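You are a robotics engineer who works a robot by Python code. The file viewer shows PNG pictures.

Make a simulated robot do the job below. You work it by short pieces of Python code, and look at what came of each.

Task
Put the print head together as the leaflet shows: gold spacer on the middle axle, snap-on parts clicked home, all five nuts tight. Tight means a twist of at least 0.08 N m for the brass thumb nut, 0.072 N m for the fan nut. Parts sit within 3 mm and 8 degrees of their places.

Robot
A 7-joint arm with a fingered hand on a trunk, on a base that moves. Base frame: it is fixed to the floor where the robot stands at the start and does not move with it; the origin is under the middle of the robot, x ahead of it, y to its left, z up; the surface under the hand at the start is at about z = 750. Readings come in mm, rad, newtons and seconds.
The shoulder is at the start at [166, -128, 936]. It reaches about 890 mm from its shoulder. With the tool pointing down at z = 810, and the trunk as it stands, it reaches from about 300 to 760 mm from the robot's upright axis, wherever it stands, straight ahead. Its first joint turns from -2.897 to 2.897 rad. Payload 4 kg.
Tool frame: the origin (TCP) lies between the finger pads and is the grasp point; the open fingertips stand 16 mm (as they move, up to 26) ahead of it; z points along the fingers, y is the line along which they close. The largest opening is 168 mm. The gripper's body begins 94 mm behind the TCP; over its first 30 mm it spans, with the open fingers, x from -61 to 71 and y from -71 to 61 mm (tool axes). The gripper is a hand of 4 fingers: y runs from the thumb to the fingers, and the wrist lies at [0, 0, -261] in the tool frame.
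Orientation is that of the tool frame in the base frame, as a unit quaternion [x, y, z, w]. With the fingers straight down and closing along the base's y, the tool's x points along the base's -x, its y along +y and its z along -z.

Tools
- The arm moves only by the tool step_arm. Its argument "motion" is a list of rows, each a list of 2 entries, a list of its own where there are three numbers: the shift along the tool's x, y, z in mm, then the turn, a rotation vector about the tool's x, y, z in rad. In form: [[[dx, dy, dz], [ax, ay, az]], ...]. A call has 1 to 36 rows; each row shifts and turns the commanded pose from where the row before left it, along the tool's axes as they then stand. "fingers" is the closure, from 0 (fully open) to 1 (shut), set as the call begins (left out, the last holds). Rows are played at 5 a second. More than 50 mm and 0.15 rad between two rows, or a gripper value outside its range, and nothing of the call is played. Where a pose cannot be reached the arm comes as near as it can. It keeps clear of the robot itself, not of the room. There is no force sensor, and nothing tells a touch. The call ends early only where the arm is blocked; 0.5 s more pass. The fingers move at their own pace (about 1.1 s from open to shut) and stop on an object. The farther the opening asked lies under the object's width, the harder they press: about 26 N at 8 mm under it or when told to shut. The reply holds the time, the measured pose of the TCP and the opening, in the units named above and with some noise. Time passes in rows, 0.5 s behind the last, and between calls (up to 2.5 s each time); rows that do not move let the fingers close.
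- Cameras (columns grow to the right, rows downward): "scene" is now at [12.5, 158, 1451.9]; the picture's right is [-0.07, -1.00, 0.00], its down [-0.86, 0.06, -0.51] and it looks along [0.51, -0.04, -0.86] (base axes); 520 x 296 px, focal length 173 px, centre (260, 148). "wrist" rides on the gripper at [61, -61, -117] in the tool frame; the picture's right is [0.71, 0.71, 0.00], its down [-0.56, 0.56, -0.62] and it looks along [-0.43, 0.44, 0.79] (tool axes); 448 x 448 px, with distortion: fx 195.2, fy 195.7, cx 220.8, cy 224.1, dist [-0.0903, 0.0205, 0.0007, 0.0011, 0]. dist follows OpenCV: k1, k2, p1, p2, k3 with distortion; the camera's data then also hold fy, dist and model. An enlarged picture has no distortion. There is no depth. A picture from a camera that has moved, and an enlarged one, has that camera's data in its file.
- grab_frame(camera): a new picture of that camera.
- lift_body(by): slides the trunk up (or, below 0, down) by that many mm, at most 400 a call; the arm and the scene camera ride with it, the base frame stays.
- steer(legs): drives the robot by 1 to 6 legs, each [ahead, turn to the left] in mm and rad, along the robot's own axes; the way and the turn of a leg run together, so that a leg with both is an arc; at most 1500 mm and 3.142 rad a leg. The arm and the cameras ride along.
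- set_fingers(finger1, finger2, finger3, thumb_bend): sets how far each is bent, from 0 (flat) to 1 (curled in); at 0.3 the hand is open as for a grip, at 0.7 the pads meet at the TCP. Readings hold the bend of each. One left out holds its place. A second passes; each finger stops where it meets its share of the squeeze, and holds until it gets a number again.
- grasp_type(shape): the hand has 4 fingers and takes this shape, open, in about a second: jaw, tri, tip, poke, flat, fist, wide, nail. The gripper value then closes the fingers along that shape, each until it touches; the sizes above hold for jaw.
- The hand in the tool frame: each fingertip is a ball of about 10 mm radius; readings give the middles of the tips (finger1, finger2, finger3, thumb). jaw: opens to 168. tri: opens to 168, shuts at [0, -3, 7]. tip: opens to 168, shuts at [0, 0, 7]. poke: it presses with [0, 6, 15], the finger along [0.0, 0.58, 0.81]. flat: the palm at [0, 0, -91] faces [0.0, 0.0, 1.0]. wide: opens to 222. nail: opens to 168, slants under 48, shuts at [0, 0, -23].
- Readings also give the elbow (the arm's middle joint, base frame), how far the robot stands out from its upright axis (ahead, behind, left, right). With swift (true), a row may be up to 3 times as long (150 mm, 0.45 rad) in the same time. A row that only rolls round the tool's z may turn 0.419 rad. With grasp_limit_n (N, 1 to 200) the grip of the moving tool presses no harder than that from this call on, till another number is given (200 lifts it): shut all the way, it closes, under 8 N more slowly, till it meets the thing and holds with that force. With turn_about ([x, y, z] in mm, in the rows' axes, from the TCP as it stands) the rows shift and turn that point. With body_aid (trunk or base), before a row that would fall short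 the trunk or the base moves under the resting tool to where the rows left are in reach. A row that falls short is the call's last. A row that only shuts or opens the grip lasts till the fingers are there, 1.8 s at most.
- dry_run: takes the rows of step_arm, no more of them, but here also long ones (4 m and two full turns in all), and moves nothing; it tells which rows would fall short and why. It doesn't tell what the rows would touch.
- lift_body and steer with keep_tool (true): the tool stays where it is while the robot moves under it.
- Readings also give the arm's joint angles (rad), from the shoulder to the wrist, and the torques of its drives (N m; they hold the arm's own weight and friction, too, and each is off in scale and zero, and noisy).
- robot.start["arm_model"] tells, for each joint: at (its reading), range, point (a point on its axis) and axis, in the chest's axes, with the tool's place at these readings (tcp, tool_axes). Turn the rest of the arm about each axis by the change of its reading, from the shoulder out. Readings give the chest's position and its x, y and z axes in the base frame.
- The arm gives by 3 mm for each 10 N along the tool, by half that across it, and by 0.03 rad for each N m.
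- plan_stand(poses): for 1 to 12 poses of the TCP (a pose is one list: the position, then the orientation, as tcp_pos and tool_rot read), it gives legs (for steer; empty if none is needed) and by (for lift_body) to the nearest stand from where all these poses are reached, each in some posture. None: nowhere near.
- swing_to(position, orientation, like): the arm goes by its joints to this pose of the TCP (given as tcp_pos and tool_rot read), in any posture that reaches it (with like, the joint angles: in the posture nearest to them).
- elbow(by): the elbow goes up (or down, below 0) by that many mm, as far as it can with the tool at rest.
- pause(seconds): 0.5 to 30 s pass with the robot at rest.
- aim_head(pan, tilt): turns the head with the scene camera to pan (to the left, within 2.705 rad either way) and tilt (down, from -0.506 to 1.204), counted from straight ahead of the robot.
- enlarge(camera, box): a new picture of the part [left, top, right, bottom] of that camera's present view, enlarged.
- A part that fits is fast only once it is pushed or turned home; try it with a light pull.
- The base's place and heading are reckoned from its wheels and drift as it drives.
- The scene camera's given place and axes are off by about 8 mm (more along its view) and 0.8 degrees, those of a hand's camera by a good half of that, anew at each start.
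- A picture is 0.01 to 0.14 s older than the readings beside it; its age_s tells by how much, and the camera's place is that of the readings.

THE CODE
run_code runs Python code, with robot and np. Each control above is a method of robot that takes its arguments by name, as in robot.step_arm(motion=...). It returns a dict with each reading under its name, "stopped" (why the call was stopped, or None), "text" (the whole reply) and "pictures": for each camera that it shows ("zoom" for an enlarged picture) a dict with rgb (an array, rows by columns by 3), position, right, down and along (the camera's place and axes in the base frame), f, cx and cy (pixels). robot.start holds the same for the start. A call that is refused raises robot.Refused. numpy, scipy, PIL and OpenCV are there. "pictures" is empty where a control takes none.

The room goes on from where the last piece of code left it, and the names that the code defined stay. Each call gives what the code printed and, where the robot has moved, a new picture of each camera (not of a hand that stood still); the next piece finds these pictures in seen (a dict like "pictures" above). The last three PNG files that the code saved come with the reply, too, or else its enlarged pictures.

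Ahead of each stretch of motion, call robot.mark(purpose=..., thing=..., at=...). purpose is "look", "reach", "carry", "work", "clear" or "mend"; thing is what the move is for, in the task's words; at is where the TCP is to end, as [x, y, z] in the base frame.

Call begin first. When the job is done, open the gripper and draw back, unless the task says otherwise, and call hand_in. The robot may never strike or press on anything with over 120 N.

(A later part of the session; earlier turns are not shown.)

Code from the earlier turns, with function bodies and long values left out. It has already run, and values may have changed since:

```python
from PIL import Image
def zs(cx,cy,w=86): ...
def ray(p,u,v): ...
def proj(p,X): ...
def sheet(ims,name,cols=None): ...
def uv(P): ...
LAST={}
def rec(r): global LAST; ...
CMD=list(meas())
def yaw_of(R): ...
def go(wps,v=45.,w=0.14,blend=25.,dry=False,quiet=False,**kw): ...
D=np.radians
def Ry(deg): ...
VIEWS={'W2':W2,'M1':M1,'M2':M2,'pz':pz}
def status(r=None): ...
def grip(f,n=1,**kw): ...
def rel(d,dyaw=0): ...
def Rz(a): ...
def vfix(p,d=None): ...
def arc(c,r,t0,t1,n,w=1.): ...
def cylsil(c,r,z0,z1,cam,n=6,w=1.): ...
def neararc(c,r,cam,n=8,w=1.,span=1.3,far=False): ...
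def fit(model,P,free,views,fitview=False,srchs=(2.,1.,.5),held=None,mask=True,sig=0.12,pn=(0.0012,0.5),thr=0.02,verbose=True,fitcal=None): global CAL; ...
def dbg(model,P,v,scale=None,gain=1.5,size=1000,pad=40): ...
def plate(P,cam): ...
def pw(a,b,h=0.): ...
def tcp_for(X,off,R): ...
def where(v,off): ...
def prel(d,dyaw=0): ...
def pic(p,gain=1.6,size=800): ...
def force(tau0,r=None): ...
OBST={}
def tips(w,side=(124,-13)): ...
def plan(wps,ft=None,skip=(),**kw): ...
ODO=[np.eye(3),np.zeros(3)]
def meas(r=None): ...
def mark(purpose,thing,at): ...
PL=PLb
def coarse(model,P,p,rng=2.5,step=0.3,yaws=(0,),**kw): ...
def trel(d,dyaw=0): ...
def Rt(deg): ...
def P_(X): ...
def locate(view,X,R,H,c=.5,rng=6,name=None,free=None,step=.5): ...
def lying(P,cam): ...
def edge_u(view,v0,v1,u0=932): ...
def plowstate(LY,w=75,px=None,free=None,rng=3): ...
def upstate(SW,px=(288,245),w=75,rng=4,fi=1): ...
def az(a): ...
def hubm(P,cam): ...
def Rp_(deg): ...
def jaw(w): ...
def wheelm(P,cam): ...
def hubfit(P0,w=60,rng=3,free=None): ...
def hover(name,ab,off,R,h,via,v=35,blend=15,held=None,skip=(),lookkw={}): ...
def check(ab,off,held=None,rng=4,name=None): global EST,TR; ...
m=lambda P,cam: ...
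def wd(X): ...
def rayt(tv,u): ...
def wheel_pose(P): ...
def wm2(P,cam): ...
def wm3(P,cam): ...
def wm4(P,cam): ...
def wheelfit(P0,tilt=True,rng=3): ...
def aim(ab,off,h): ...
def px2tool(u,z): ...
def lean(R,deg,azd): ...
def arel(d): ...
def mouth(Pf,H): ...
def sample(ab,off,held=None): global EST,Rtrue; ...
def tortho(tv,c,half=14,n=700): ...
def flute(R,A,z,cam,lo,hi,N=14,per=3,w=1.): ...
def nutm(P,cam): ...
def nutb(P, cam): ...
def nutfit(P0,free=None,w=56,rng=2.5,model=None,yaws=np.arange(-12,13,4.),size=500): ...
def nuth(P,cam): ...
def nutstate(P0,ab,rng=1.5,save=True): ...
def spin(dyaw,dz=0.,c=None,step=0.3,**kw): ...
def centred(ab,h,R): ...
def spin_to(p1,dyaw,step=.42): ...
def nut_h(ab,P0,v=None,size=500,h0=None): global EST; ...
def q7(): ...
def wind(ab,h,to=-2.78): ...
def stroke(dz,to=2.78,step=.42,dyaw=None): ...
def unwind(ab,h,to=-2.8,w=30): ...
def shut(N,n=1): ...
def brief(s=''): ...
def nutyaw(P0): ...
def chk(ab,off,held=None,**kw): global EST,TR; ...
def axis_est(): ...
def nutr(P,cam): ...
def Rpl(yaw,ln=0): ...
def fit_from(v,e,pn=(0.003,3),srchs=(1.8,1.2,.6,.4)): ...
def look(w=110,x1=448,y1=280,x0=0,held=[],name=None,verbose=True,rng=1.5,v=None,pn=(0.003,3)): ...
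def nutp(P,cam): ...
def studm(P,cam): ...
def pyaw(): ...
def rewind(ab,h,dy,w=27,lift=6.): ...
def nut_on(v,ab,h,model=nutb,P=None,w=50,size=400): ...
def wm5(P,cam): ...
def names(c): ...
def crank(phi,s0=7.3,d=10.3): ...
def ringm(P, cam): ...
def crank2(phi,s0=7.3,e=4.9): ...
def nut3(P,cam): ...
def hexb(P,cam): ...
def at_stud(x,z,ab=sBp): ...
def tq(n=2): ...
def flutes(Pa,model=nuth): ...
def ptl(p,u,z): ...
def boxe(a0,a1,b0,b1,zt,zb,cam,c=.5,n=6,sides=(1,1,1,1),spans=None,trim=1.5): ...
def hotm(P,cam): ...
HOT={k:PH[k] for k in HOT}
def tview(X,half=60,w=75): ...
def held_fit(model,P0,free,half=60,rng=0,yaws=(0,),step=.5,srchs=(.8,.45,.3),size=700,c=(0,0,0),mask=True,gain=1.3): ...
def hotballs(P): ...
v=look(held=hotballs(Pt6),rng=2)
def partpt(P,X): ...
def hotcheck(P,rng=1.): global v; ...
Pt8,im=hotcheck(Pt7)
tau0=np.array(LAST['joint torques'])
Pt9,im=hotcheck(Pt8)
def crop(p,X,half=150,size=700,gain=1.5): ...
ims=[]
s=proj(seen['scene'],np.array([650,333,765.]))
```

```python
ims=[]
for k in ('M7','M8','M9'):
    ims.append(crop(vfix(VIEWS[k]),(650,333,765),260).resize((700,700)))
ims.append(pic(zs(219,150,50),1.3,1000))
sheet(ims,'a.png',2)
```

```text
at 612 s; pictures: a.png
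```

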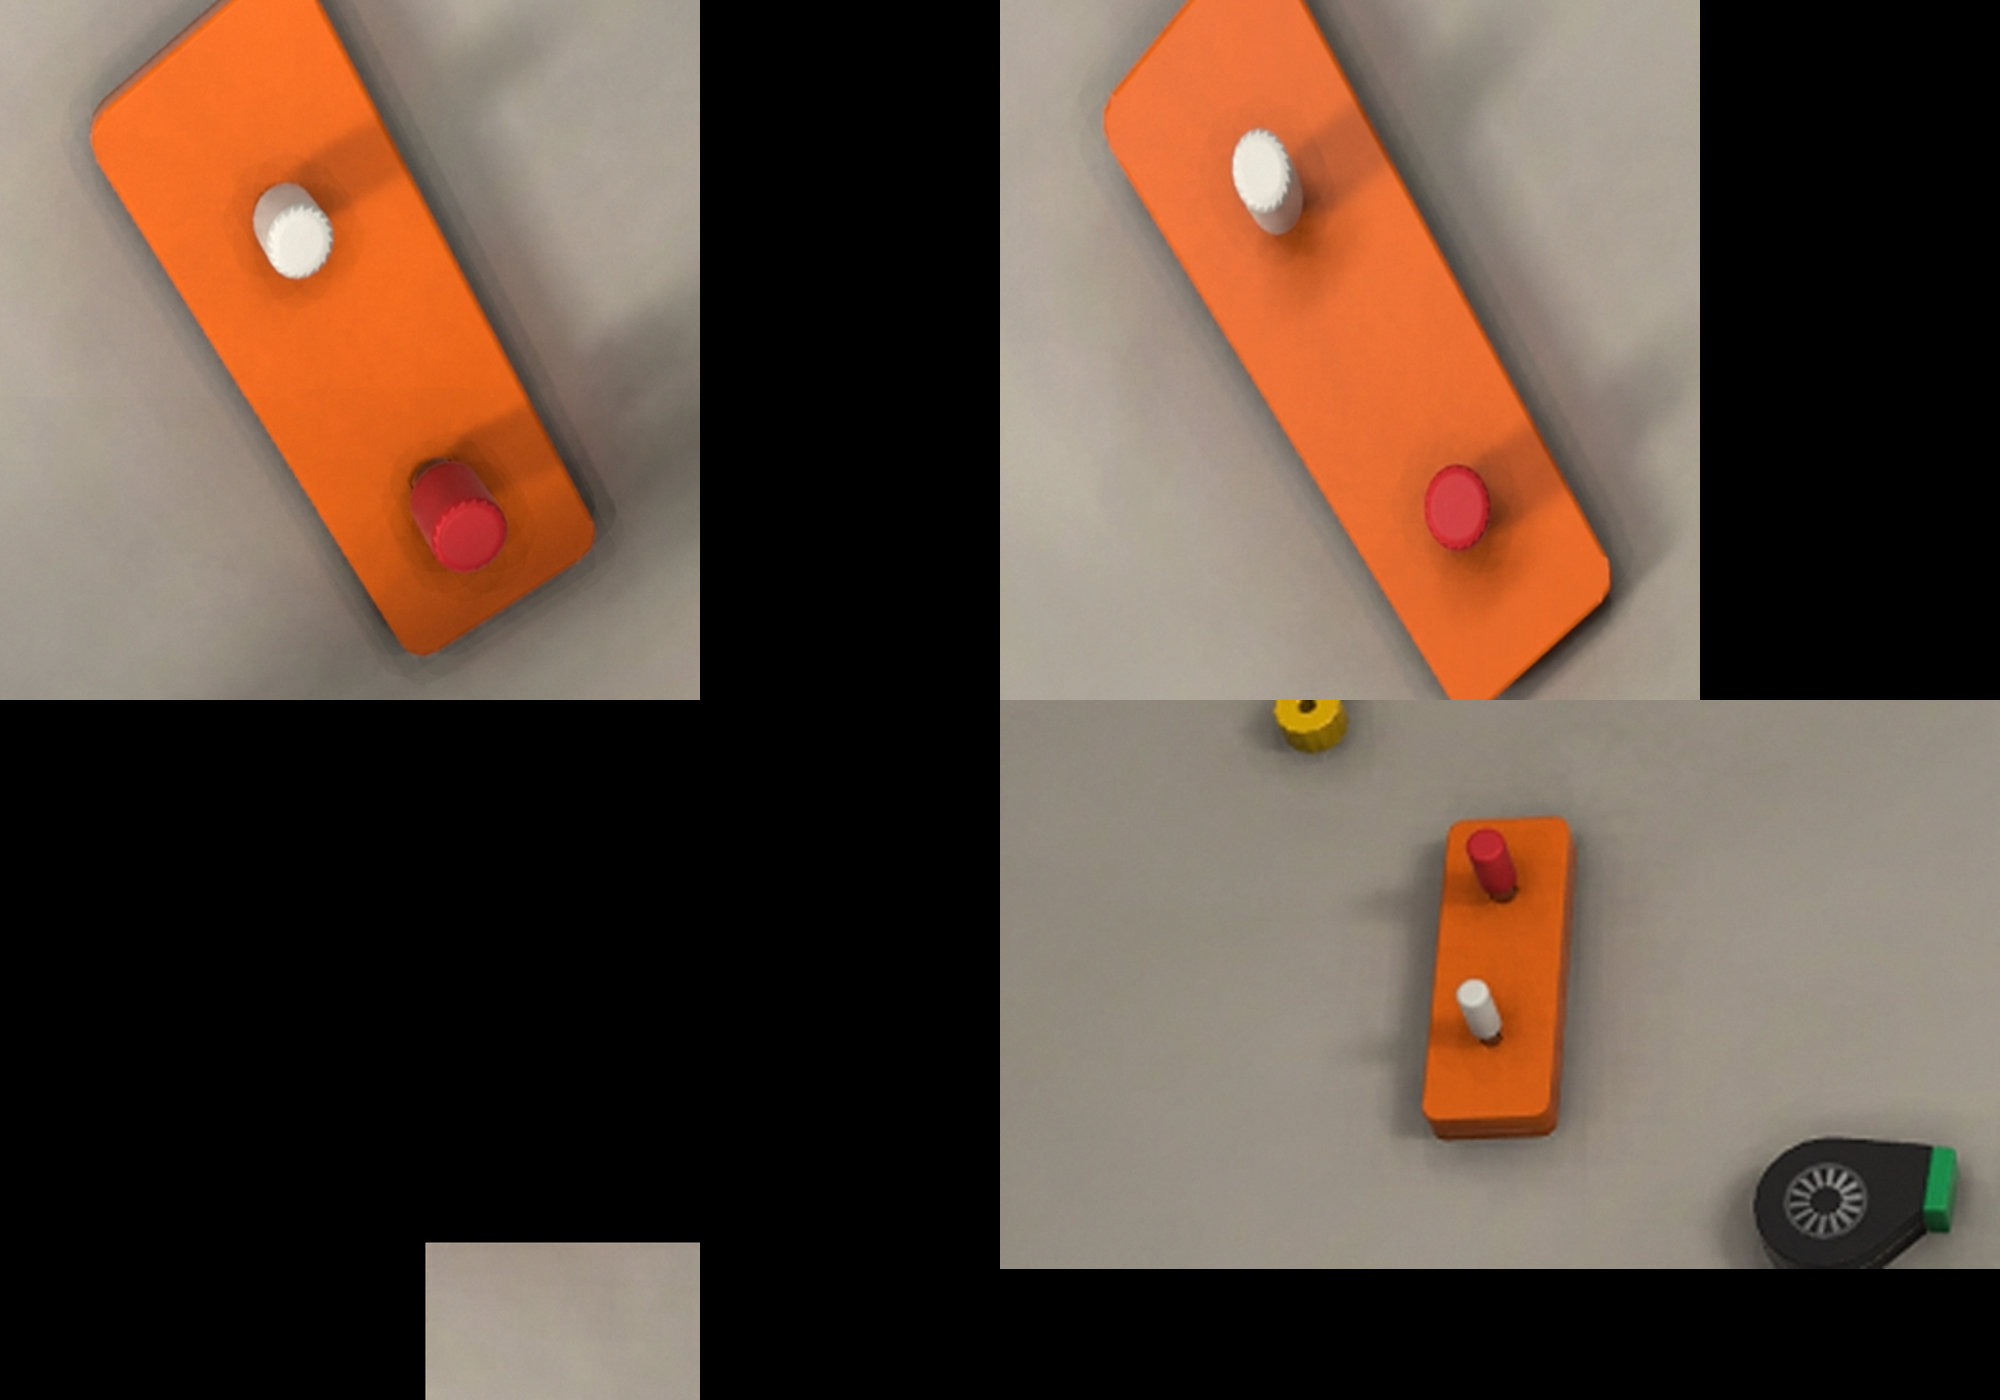

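```python
def tri_(rays):
    A=sum(np.eye(3)-np.outer(d,d) for o,d in rays);b=sum((np.eye(3)-np.outer(d,d))@o for o,d in rays);X=np.linalg.solve(A,b)
    return X,[round(float(np.linalg.norm(np.cross(X-o,d))),2) for o,d in rays]
def cray(p,X0,half,size,u,v):
    q=proj(p,np.array(X0,float));a=np.maximum(np.array(q[:2])-half,0).astype(int);o,d=ray(p,a[0]+u*2*half/size,a[1]+v*2*half/size);return o,d/np.linalg.norm(d)
m7,m8=vfix(VIEWS['M7']),vfix(VIEWS['M8'])
for nm,u7,u8 in (('therm',(299,241),(262,170)),('heater',(469,535),(457,507)),('corner',(92,130),(105,120)),('corner2',(593,533),(610,580))):
    print(nm,tri_([cray(m7,(650,333,765),260,700,*u7),cray(m8,(650,333,765),260,700,*u8)]))
print(uv(np.array([630,337,0.])),uv(np.array([672,330,0.])))
```

```text
therm (array([631.078, 337.486, 781.751]), [0.4, 0.4])
heater (array([674.863, 330.537, 782.138]), [0.31, 0.31])
corner (array([606.984, 326.39 , 757.021]), [0.34, 0.34])
corner2 (array([698.864, 342.22 , 756.354]), [0.02, 0.02])
(P, cam)
[577.278 421.02    0.   ] [619.844 419.904   0.   ]
at 612 s; pictures: none, as the robot has not moved
```

```python
go([prel((0.1,.3,-1.3))],v=2)
mark('clear','hot end',CMD[0]+[0,0,60])
grip(1-80/168,2,grasp_limit_n=200)
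Pt10,im=hotcheck(Pt9);im.save('a.png')
```

```text
t 613.0 tcp [ 430.1 -142.2  793.7] err [1.2 1.  1.4] roterr mrad [-6. -1. -6.] yaw -132.2 w 53.1
   q [1.548, -1.555, 0.485, 2.379, 0.005, 0.276, 0.599] tau [-0.32, -0.67, -10.7, -1.85, -0.04, -0.06, -0.01] cz 1104.5 tips [0.2, 41.1, 6.5] [-0.1, -31.8, 6.2]
t 614.4 tcp [ 430.1 -142.2  793.7] err [1.2 1.  1.4] roterr mrad [-7.  1. -6.] yaw -132.2 w 81.5
   q [1.546, -1.555, 0.485, 2.377, 0.007, 0.278, 0.6] tau [0.28, -0.58, -10.4, -1.99, -0.08, -0.03, -0.03] cz 1104.5 tips [0.1, 50.6, 6.2] [-0.4, -50.5, 5.7]
  view 0 edges 71/93 inl 55 mad 0.078
   x=-9.39(0.08) y=12.05(0.08) z=-7.85(0.16) yaw=136.53(0.12) rx=0.56(0.22) ry=-2.21(0.24)
view 0 edges 109/194 inl 99 mad 0.052 d [-1.7 -0.2 -0.6] [ 1.36 -2.43 -1.51] sd [0.21 0.25 0.09] | starts [98, 99, 98, 99, 99]
  tool in plate [-70.09   2.03  19.51] tilt mrad [-1.9 -7.5] yaw -135.37 true-read [ 0.4  2.3 -0.3] true-CMD [1.6 3.2 1.1]
holes [0.14 0.31 0.18] [ 0.83 -0.29 -1.07]
at 614 s; pictures: scene, wrist, a.png
```

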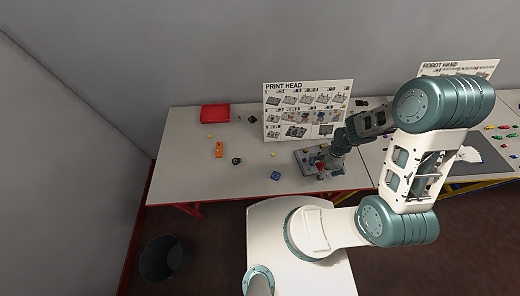

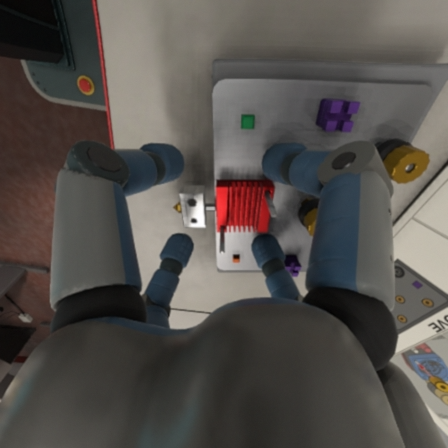

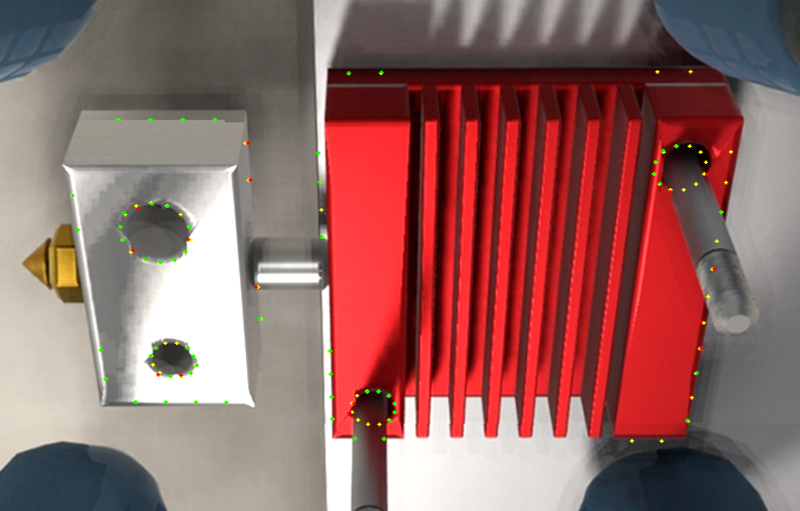

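```python
Pt11,im=held_fit(hotm,dict(Pt9,rx=0,ry=0,z=-7.5),dict(x=3,y=3,z=3,yaw=.1,rx=.02,ry=.02),half=80,c=(-15,0,-5),size=1200,gain=1.6,rng=1.5,step=.3,yaws=(-1,0,1))
for X in ((0,0,0),(16,16,-12.1),(-16,-16,-12.1),(HOT['ha'],HOT['hb1'],0),(HOT['ha'],HOT['hb2'],0)): print(X,where(v,partpt(Pt11,X)).round(2))
im.save('a.png')
```

```text
view 0 edges 73/93 inl 55 mad 0.097
   x=-10.10(0.08) y=11.89(0.08) z=-7.32(0.13) yaw=135.37(0.11) rx=0.44(0.24) ry=-0.30(0.23)
(0, 0, 0) [-54.56   0.61  12.18]
(16, 16, -12.1) [-38.52  16.62   0.13]
(-16, -16, -12.1) [-70.52 -15.39   0.02]
(np.float64(-38.945284335408815), np.float64(8.14446352418672), 0) [-93.51   8.76  12.05]
(np.float64(-38.945284335408815), np.float64(-9.083661400199789), 0) [-93.51  -8.47  12.04]
at 614 s; pictures: a.png
```

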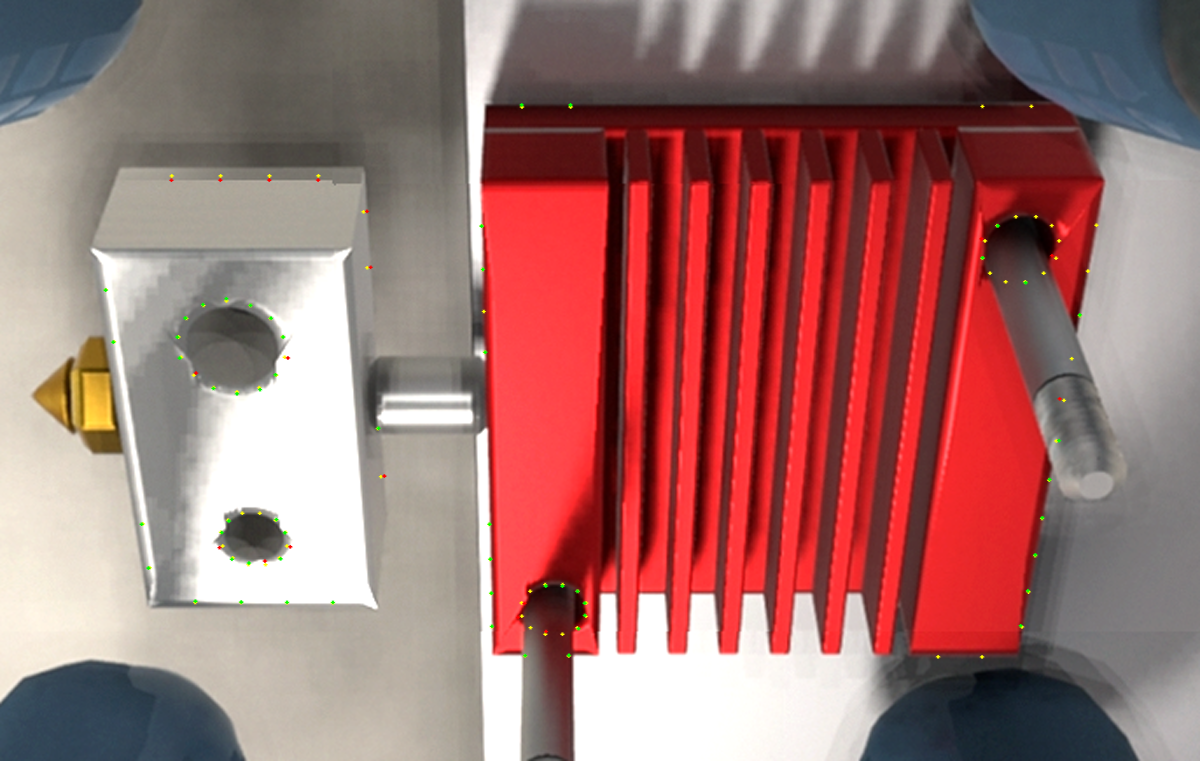

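```python
go([rel((0,0,30)),rel((0,12,62))],v=25,blend=10)
OBST['sink']=(*pw(-55,0)[:2],28,786);OBST['block']=(*pw(-94,0)[:2],18,786)
OBST['heater']=(674.5,330.5,5,783);OBST['therm']=(631,337.5,4.3,783)
pth=np.array([631,337.5,783+9.3-5.5+32])-[1,2.3,0];Rh=Rt(190)
wps=[(np.array([520,120,875.]),Ry(-155)),(pth+[-8,-12,28],Rh),(pth,Rh)]
print(plan(wps,ft=tips(30),blend=30));print(tips(30))
```

```text
t 615.8 tcp [ 429.7 -130.2  855.7] err [0.8 1.  1.4] roterr mrad [-7.  1. -6.] yaw -132.2 w 81.6
   q [1.585, -1.641, 0.258, 2.375, 0.009, 0.506, 0.644] tau [-0.18, 0.14, -9.08, -3.4, -0.16, 0.05, -0.01] cz 1104.8 tips [0.1, 50.6, 6.2] [-0.4, -50.5, 5.7]
clear {'ik': (-0.0, 45), 'arm-leaf': (246.9, 31), 'hand-leaf': (104.4, 18), 'wall': (233.9, 45), 'table': (49.3, 45)} q [ 0.48 -1.5   0.96  1.27 -0.    0.92  2.41]
({'ik': (-0.0, 45), 'arm-leaf': (246.9, 31), 'hand-leaf': (104.4, 18), 'wall': (233.9, 45), 'table': (49.3, 45)}, array([ 0.479, -1.497,  0.96 ,  1.266, -0.   ,  0.915,  2.412]))
[[124, 0, -13], [0, 25.0, 7], [-124, 0, -13], [0, -25.0, 7]]
at 616 s; pictures: scene, wrist
```

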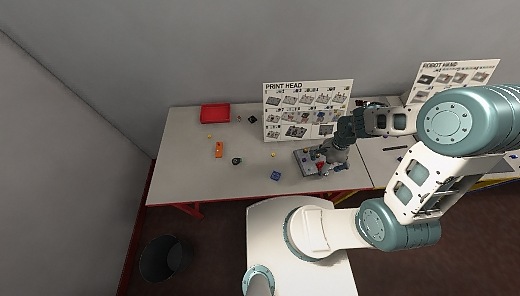

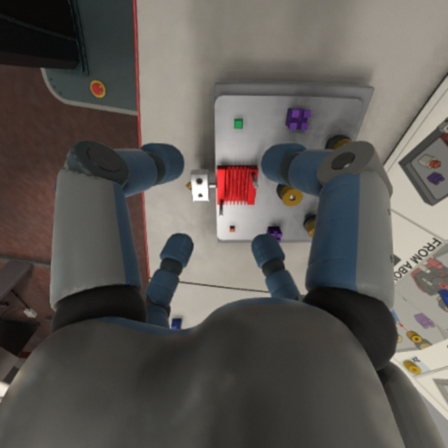

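```python
v=look(w=80,name='hot1',rng=1.5)
mark('reach','thermistor',pth)
rec(robot.grasp_type(shape='tip'))
go(wps,v=45,blend=30,fingers=1-30/168)
print(LAST['fingertips'])
tv=tview(np.array([0,0,-40.]),half=110)
VIEWS['th1']=tv
crop(tv,(0,0,-50),500,1000).save('a.png')
```

```text
view 0 edges 124/194 inl 111 mad 0.041 d [-0.4  2.1  0.9] [ 1.79 -2.97 -1.15] sd [0.27 0.32 0.09] | starts [111, 111, 65, 88, 51]
  tool in plate [-68.97  14.74  81.5 ] tilt mrad [-0.  -6.9] yaw -135.32 true-read [ 1.2  3.  -0.3] true-CMD [2.  4.  1.1]
t 620.1 tcp [632.1 335.7 817.9] err [ 2.1  0.5 -0.9] roterr mrad [-4. -2.  2.] yaw -177.8 w 30.4
   q [0.48, -1.494, 0.97, 1.251, 0.005, 0.923, 2.403] tau [-0.43, 0.04, -17.36, -5.22, -0.05, -0.04, -0.02] cz 1103.3 tips [-0.4, 25.0, 6.7] [-0.9, -25.0, 6.3]
[[124.3, 0.0, -11.4], [-0.4, 25.0, 6.7], [-123.8, -1.0, -12.4], [-0.9, -25.0, 6.3]]
at 620 s; pictures: scene, wrist, a.png
```

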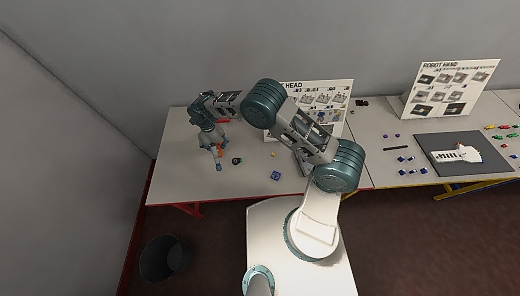

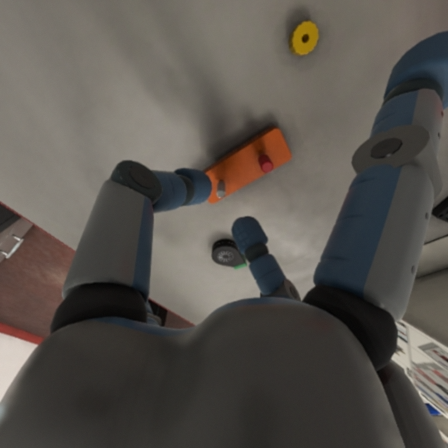

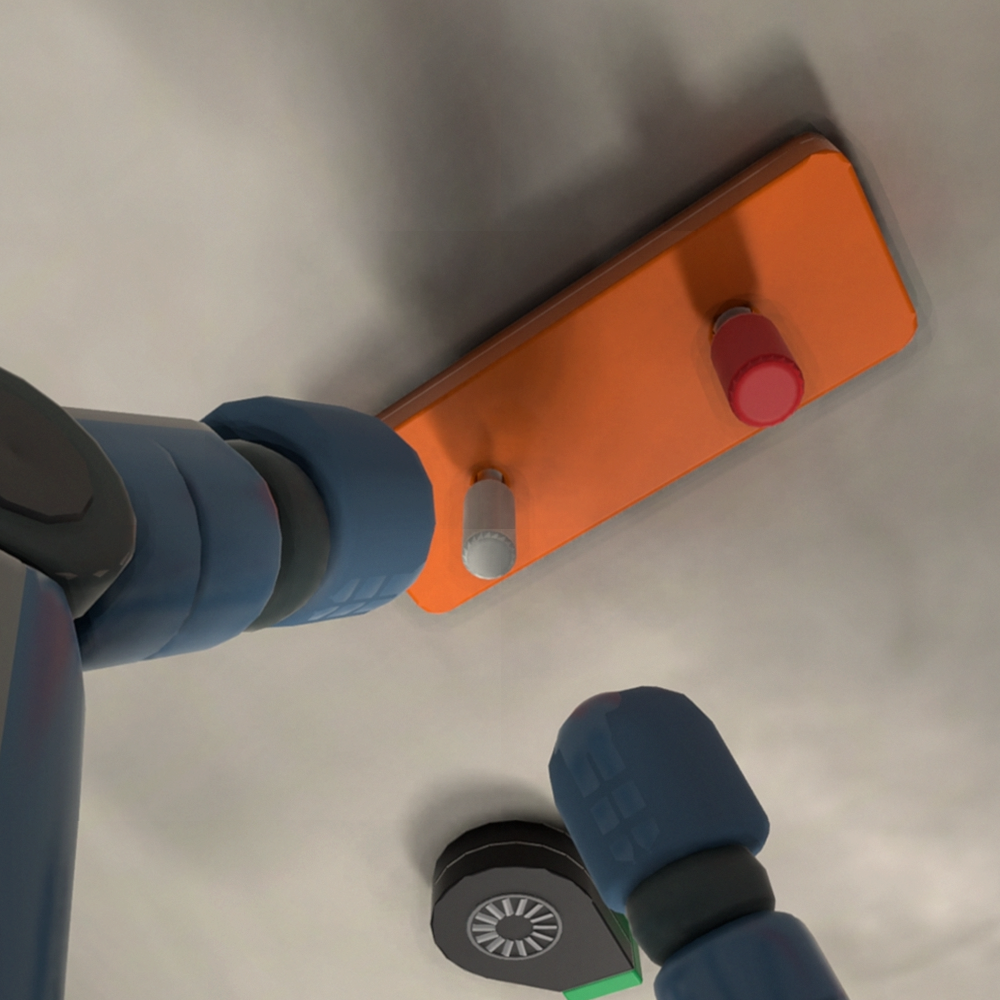

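```python
def capm(P,cam):
    """cartridge; origin at the middle of the cap's top"""
    R,H,c,r,L=P['R'],P['H'],P['c'],P['r'],P['L']
    E=[neararc((0,0,-c*.5),R-0.25*c,cam,n=14,span=1.35,far=True),neararc((0,0,-H+c*.3),R-0.1*c,cam,n=14,span=1.35)]
    E+=cylsil((0,0),R,-H+1,-2,cam,n=8)
    if P.get('pin',0):
        E+=cylsil((0,0),r,-L+1.5,-H-6,cam,n=5);E.append(neararc((0,0,-L+.3),r-.3,cam,n=8,span=1.1))
    return E
def zcrop(tv,X,half=150,size=700,gain=1.5): return crop(tv,X,half,size,gain)
o,d=cray(tv,(0,0,-50),500,1000,489,555);X=o+d*(-35.3-o[2])/d[2];print(X)
o,d=cray(tv,(0,0,-50),500,1000,768,394);X2=o+d*(-35.3-o[2])/d[2];print(X2)
Pc=dict(x=X[0],y=X[1],z=X[2],yaw=0,rx=0,ry=0,R=4,H=16,c=1.,r=2,L=30)
Pc=fit(capm,Pc,dict(x=2,y=2,R=1,H=4),[tv],srchs=(1.5,.8,.4),thr=.012)
Ph=dict(x=X2[0],y=X2[1],z=X2[2],yaw=0,rx=0,ry=0,R=5,H=16,c=1.,r=3,L=30);im1=dbg(capm,Pc,tv,size=800,pad=50)
Ph=fit(capm,Ph,dict(x=2,y=2,R=1,H=4),[tv],srchs=(1.5,.8,.4),thr=.012)
sheet([im1,dbg(capm,Ph,tv,size=800,pad=50)],'a.png')
```

```text
[  2.247  -0.216 -35.3  ]
[-41.705   8.916 -35.3  ]
  view 0 edges 28/44 inl 28 mad 0.011
   x=2.70(0.05) y=0.06(0.12) R=4.12(0.09) H=18.52(0.41)
  view 0 edges 44/44 inl 41 mad 0.029
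   x=-41.62(0.03) y=8.89(0.06) R=5.06(0.03) H=18.88(0.25)
at 620 s; pictures: a.png
```

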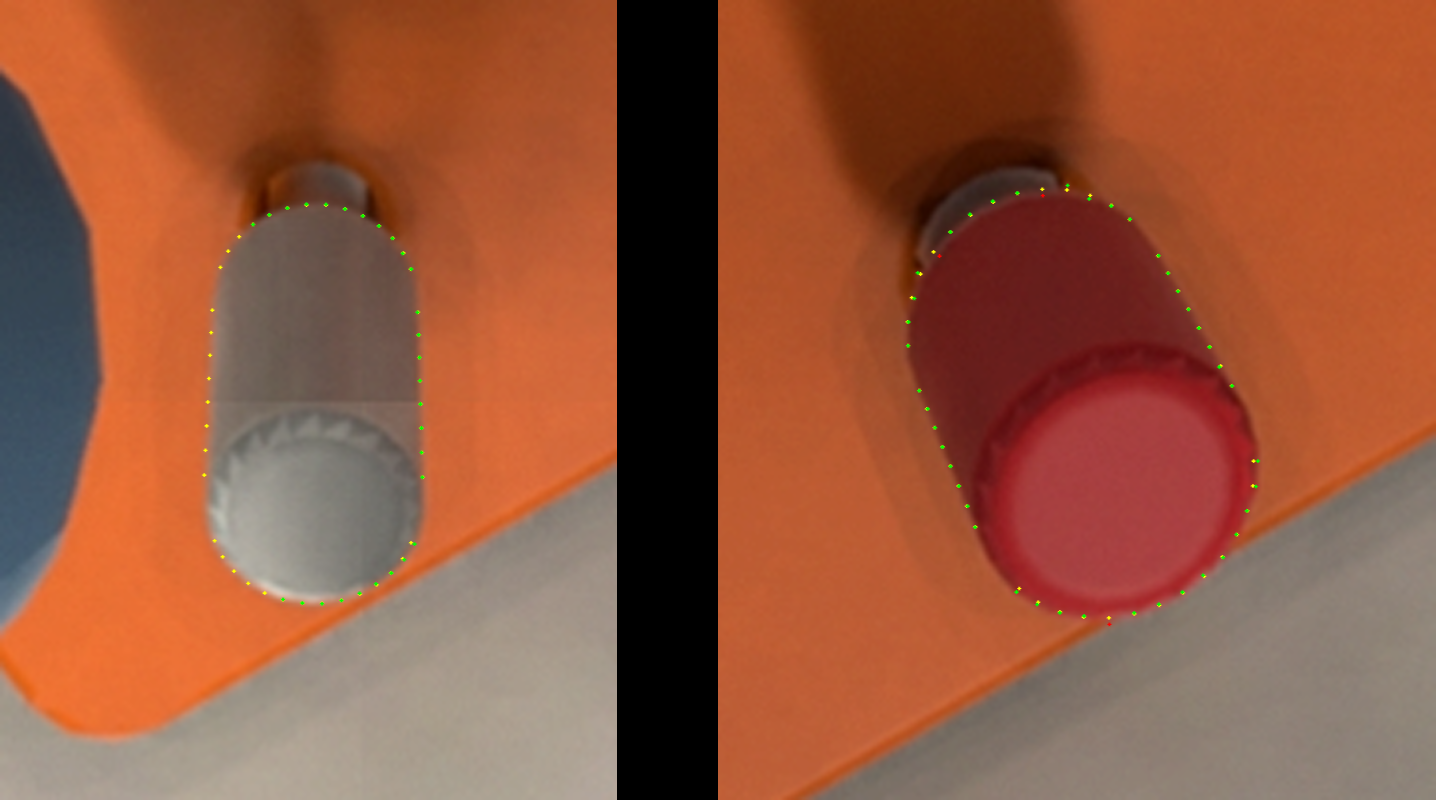

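```python
r0=meas()
go([trel((1.4,-.4,-10)),trel((1.4,-.4,-30.5))],v=12,blend=4)
dz=meas()[0][2]-r0[0][2]
P0=dict(Pc,x=.6,y=0,z=Pc['z']+1+30.5,R=4.05,H=18.2)
tv2=tview(np.array([0,0,-15.]),half=110);VIEWS['th2']=tv2
Pc2=coarse(capm,P0,tv2,rng=2,step=.4);Pc2=fit(capm,Pc2,dict(x=2,y=2,z=2,H=1),[tv2],srchs=(.8,.5,.3),thr=.012,mask=False)
Ph2=coarse(capm,dict(Ph,x=Ph['x']-2,y=Ph['y']+.4,z=P0['z']),tv2,rng=2,step=.4);Ph2=fit(capm,Ph2,dict(x=2,y=2,R=.5,H=1),[tv2],srchs=(.8,.5,.3),thr=.012,mask=False)
print(Rz(yaw_of(CMD[1])).T@(meas()[0]-r0[0]))
sheet([dbg(capm,Pc2,tv2,size=800,pad=80),dbg(capm,Ph2,tv2,size=800,pad=50)],'a.png')
```

```text
t 621.6 tcp [631.6 336.7 787. ] err [ 3.   1.2 -1.3] roterr mrad [-4. -0.  2.] yaw -177.8 w 30.4
   q [0.489, -1.506, 1.052, 1.215, 0.003, 0.878, 2.407] tau [-0.32, -0.47, -17.97, -4.9, -0.05, -0.17, -0.05] cz 1103.6 tips [-0.4, 25.0, 6.7] [-0.9, -25.0, 6.3]
  view 0 edges 44/44 inl 44 mad 0.019
   x=0.73(0.37) y=0.27(0.37) z=-3.10(0.71) H=18.21(0.23)
  view 0 edges 44/44 inl 43 mad 0.023
   x=-42.90(0.03) y=9.35(0.05) R=5.04(0.02) H=18.76(0.19)
[  0.464  -1.017 -30.9  ]
at 622 s; pictures: scene, wrist, a.png
```

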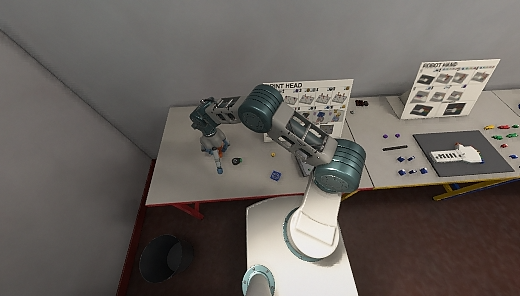

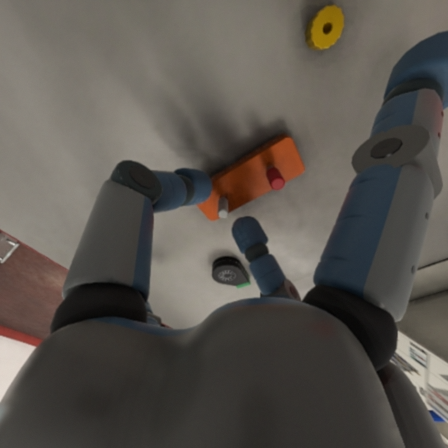

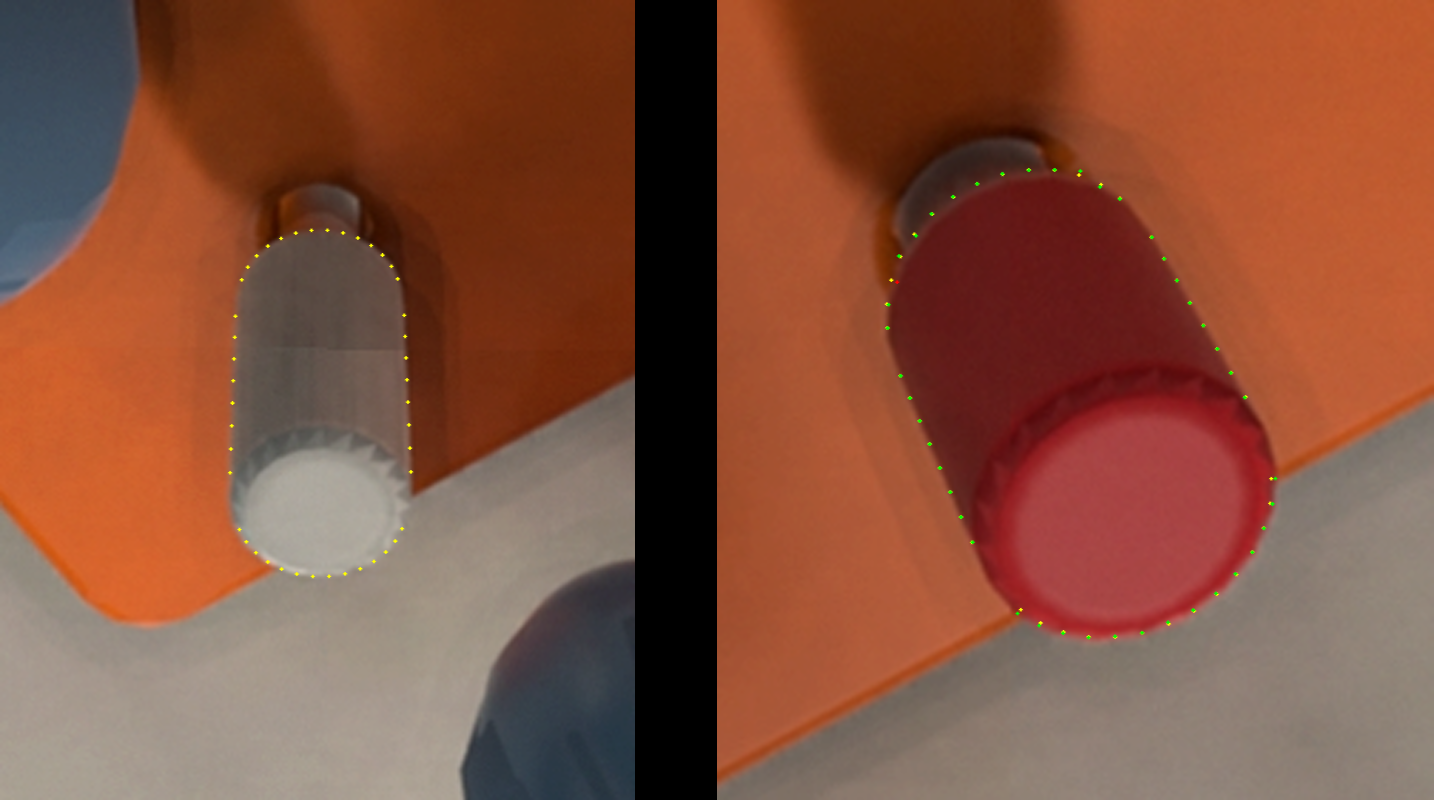

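```python
r=shut(4,2);status(r)
tv=tview(np.array([0,0,-15.]),half=60);im1=crop(tv,(0,0,-18),220,800)
mark('carry','thermistor',pw(-93.7,-8.5,50))
go([rel((0,0,24))],v=6)
tv=tview(np.array([0,0,-15.]),half=60);im2=crop(tv,(0,0,-18),220,800)
sheet([im1,im2],'a.png')
```

```text
t 623.6 tcp [631.5 336.6 787.5] err [ 2.9  1.1 -0.8] roterr mrad [-4. -0.  2.] yaw -177.8 w 1.8
   q [0.49, -1.508, 1.051, 1.215, 0.003, 0.878, 2.407] tau [0.19, -0.59, -18.24, -4.97, 0.0, -0.07, -0.07] cz 1103.7 tips [-0.5, 11.7, 6.7] [-0.1, -10.7, 6.8]
t 625.2 tcp [630.7 336.8 810.3] err [ 2.1  1.3 -2. ] roterr mrad [-4. -0.  2.] yaw -177.8 w 1.7
   q [0.492, -1.51, 0.997, 1.229, 0.005, 0.92, 2.407] tau [0.12, -0.25, -17.85, -5.22, -0.02, -0.12, -0.04] cz 1103.6 tips [-0.5, 11.7, 6.7] [-0.1, -10.7, 6.8]
at 625 s; pictures: scene, wrist, a.png
```

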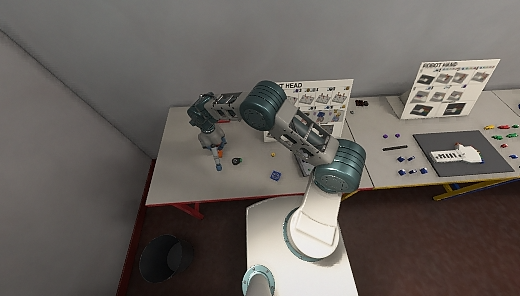

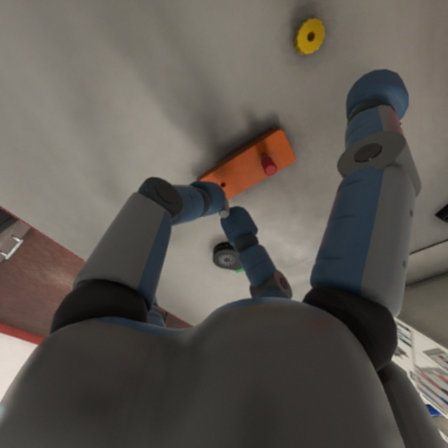

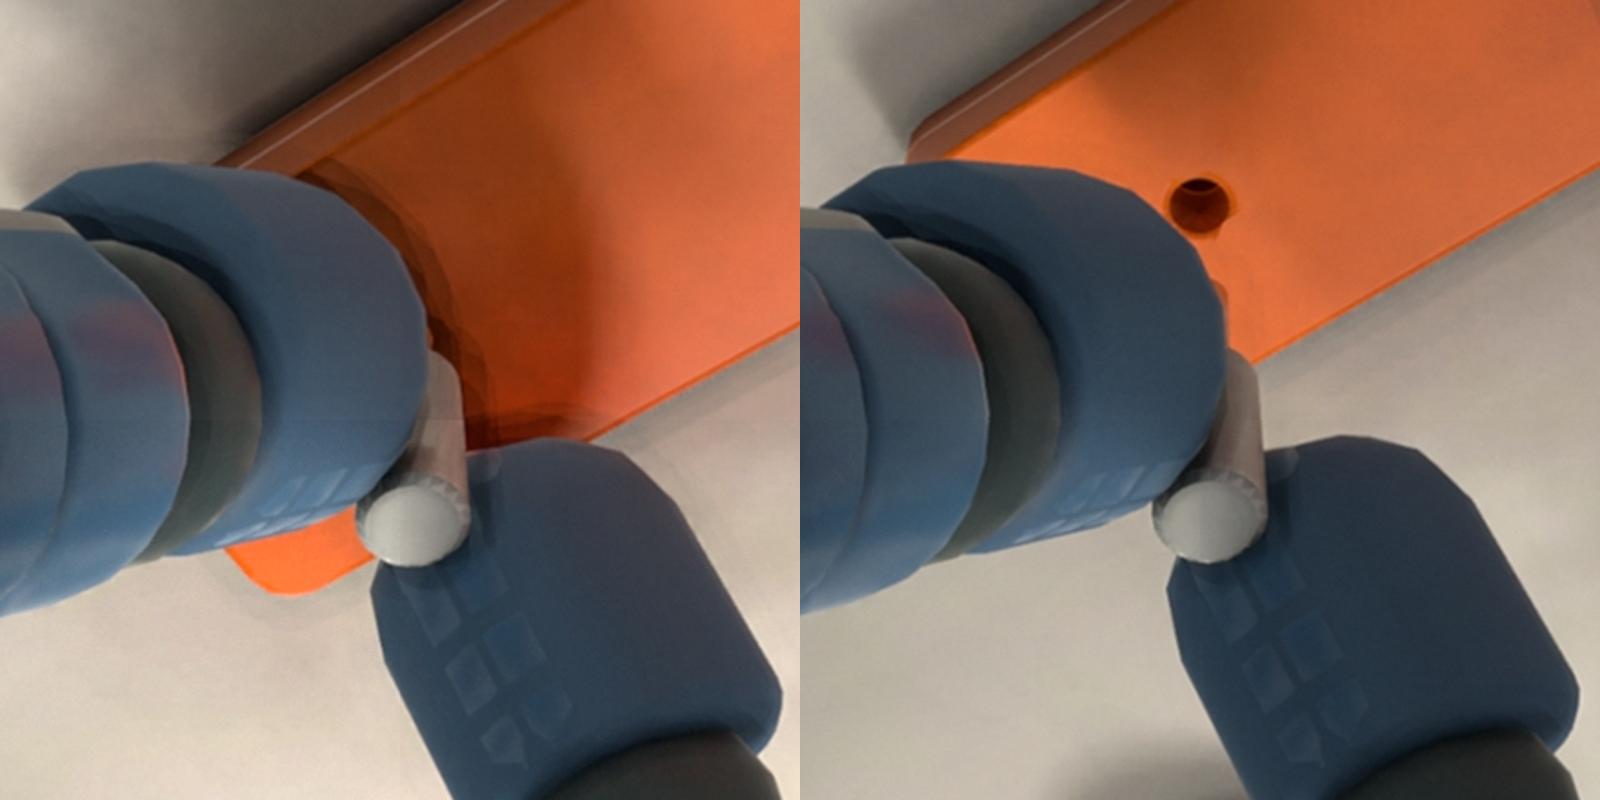

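```python
def arcrel(c,r,cam,d0,d1,n,w=1.):
    az=np.arctan2(cam[1]-c[1],cam[0]-c[0]);return arc(c,r,az+D(d0),az+D(d1),n,w)
def capp(P,cam):
    """cartridge in the pinch: only the edges that the fingers leave free"""
    R,H,c,r,L=P['R'],P['H'],P['c'],P['r'],P['L'];sg=P.get('sg',-1)
    E=[arcrel((0,0,-c*.5),R-.25*c,cam,180-77,180+77,14),arcrel((0,0,-H+c*.3),R-.1*c,cam,sg*P.get('a0',30),sg*80,6)]
    E.append(cylsil((0,0),R,-H+1,-2,cam,n=10)[0 if sg<0 else 1])
    if P.get('pin',0):
        E.append(cylsil((0,0),r,-L+1.5,-L+P.get('pv',4),cam,n=4)[0 if sg<0 else 1]);E.append(arcrel((0,0,-L+.3),r-.1,cam,sg*P.get('t0',25),sg*70,4))
    return E
tv=tview(np.array([0,0,-15.]),half=50);VIEWS['th3']=tv
P0=dict(Pc2,x=.7,y=0,pin=1,L=31,r=2)
Pc3=coarse(capp,dict(P0,pin=0),tv,rng=1.5,step=.3);Pc3=fit(capp,Pc3,dict(x=2,y=2,rx=.05,ry=.05),[tv],srchs=(.6,.4,.3),thr=.012,mask=False)
sheet([dbg(capp,dict(Pc3,pin=1),tv,size=1000,pad=40),crop(tv,(0,0,-28),50,1000,1.7)],'a.png')
```

```text
view 0 edges 30/30 inl 30 mad 0.025
   x=0.03(0.06) y=0.54(0.07) rx=0.72(0.57) ry=-0.84(0.32)
at 625 s; pictures: a.png
```

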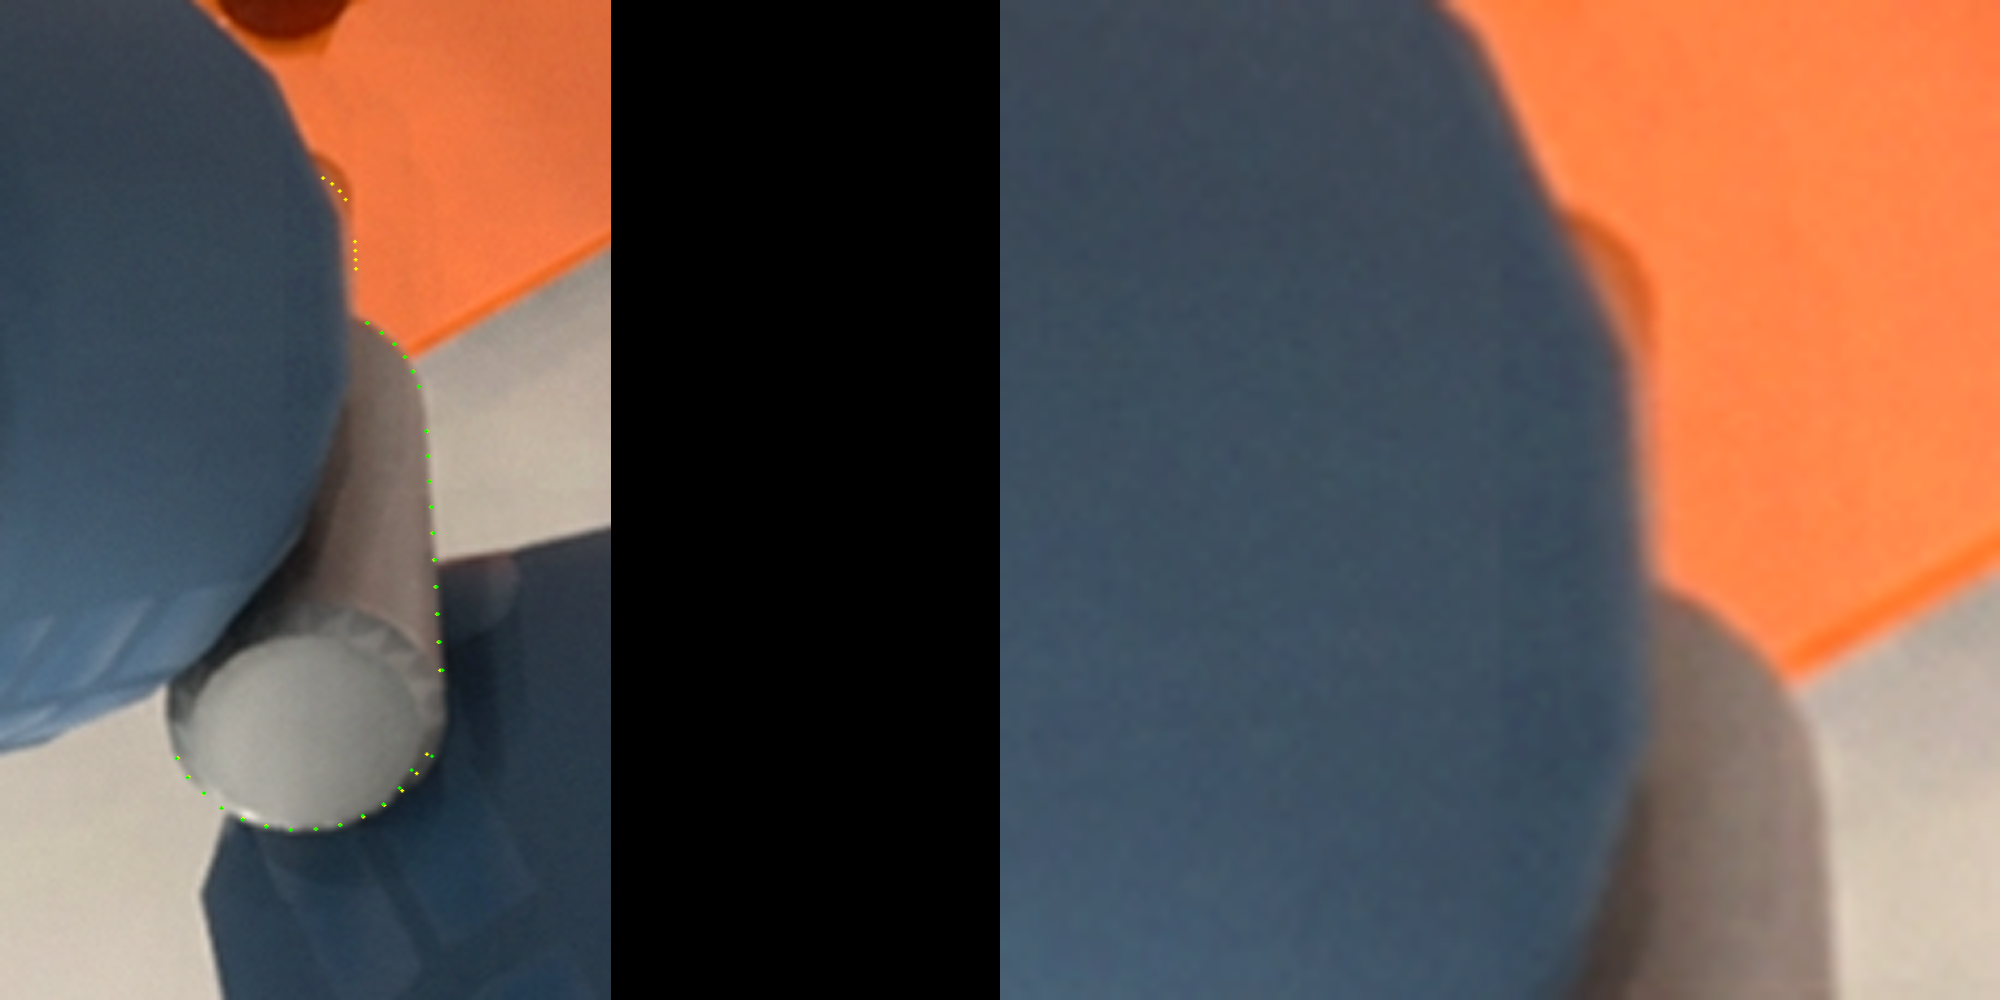

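```python
Pc3=fit(capp,dict(Pc3,pin=1,L=33),dict(x=2,y=2,rx=.05,ry=.05,L=2),[tv],srchs=(.5,.3),thr=.008,mask=False)
OBST.pop('therm',None)
tipo=partpt(Pc3,(0,0,-Pc3['L']));print(tipo,LAST['fingertips'])
Rg=Rp_(160);EST=np.array([1.6,3.,.5]);ph=tcp_for(pw(-93.7,-8.5,12.1+5),tipo,Rg)-EST;print(ph)
wps=[rel((-3,-8,22)),(np.array([540,160,850.]),Ry(-185)),(np.array([412,-80,845.]),Rg),(ph+[0,0,8],Rg),(ph,Rg)]
print(plan(wps,ft=LAST['fingertips'],blend=22))
print(plan(wps+[(ph-[0,0,17],Rg)],ft=LAST['fingertips'],blend=22));print(plan(wps+[(ph-[0,0,17],Rg)],ft=tips(24),blend=22))
```

```text
view 0 edges 38/38 inl 36 mad 0.057
   x=-0.02(0.06) y=0.62(0.07) rx=-0.14(0.46) ry=-1.00(0.33) L=32.48(0.45)
[  0.543   0.544 -35.576] [[107.7, -0.5, -0.3], [-0.5, 11.7, 6.7], [-113.6, 0.0, -3.9], [-0.1, -10.7, 6.8]]
[ 406.623 -154.411  826.081]
clear {'ik': (-0.0, 48), 'arm-leaf': (238.6, 13), 'hand-leaf': (66.3, 20), 'wall': (251.9, 0), 'table': (48.0, 0)} q [ 1.71 -1.65  0.37  2.37 -0.    0.41  1.66]
({'ik': (-0.0, 48), 'arm-leaf': (238.6, 13), 'hand-leaf': (66.3, 20), 'wall': (251.9, 0), 'table': (48.0, 0)}, array([ 1.707, -1.645,  0.366,  2.369, -0.   ,  0.407,  1.661]))
clear {'ik': (-0.0, 49), 'arm-leaf': (238.6, 13), 'hand-leaf': (66.3, 20), 'wall': (251.9, 0), 'table': (39.8, 49), 'sink': (5.7, 49), 'block': (3.8, 49), 'aR': (9.4, 49)} q [ 1.7  -1.64  0.43  2.36 -0.    0.35  1.66]
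({'ik': (-0.0, 49), 'arm-leaf': (238.6, 13), 'hand-leaf': (66.3, 20), 'wall': (251.9, 0), 'table': (39.8, 49), 'sink': (5.7, 49), 'block': (3.8, 49), 'aR': (9.4, 49)}, array([ 1.705, -1.643,  0.43 ,  2.364, -0.   ,  0.347,  1.661]))
clear {'ik': (-0.0, 49), 'arm-leaf': (238.6, 13), 'hand-leaf': (58.6, 20), 'wall': (235.7, 0), 'table': (39.6, 49), 'aR': (6.5, 49), 'sink': (4.5, 49), 'block': (3.6, 49)} q [ 1.7  -1.64  0.43  2.36 -0.    0.35  1.66]
({'ik': (-0.0, 49), 'arm-leaf': (238.6, 13), 'hand-leaf': (58.6, 20), 'wall': (235.7, 0), 'table': (39.6, 49), 'aR': (6.5, 49), 'sink': (4.5, 49), 'block': (3.6, 49)}, array([ 1.705, -1.643,  0.43 ,  2.364, -0.   ,  0.347,  1.661]))
at 625 s; pictures: none, as the robot has not moved
```

```python
Rg=Rp_(155);ph=tcp_for(pw(-93.7,-8.5,12.1+5),tipo,Rg)-EST
wps=[rel((-3,-8,22)),(np.array([540,160,850.]),Ry(-187)),(np.array([412,-80,845.]),Rg),(ph+[0,0,8],Rg),(ph,Rg)]
go(wps,v=36,blend=22)
tv=tview(np.array([0,0,-20.]),half=60);Pc4=fit(capp,Pc3,dict(x=2,y=2,rx=.05,ry=.05),[tv],srchs=(.6,.4,.3),thr=.008,mask=False)
print(partpt(Pc4,(0,0,-Pc4['L'])))
def capballs(P): return [(partpt(P,(0,0,-z)),5.) for z in(2,9,16,23,30)]
HB=[(pw(a,b,6),12.) for a in(-69,-55,-41) for b in(-14,0,14)]
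v=look(w=90,held=capballs(Pc4),rng=2,name='th4')
sheet([dbg(capp,Pc4,tv,size=1000,pad=80),dbg(plate,PL,v,size=1000)],'a.png')
```

```text
t 629.3 tcp [ 407.  -154.7  825.4] err [ 0.3 -0.2 -0.7] roterr mrad [-6.  1. -2.] yaw 158.1 w 1.7
   q [1.726, -1.672, 0.386, 2.351, 0.007, 0.408, 1.756] tau [0.39, -1.14, -10.5, -2.61, -0.13, -0.05, -0.07] cz 1106.5 tips [-0.5, 11.7, 6.7] [-0.1, -10.7, 6.8]
  view 0 edges 38/38 inl 29 mad 0.103
   x=-0.70(0.06) y=0.87(0.07) rx=-2.47(0.37) ry=-1.11(0.20)
[ -0.068  -0.527 -35.545]
view 0 edges 116/194 inl 107 mad 0.067 d [-0.6 -5.9 -2.6] [-0.62 -1.39 -1.23] sd [0.16 0.24 0.14] | starts [107, 54, 56, 44, 71]
  tool in plate [-93.27  -9.88  52.59] tilt mrad [-4.8 -0.1] yaw 154.81 true-read [1.1 1.6 1.1] true-CMD [1.4 1.3 0.4]
at 629 s; pictures: scene, wrist, a.png
```

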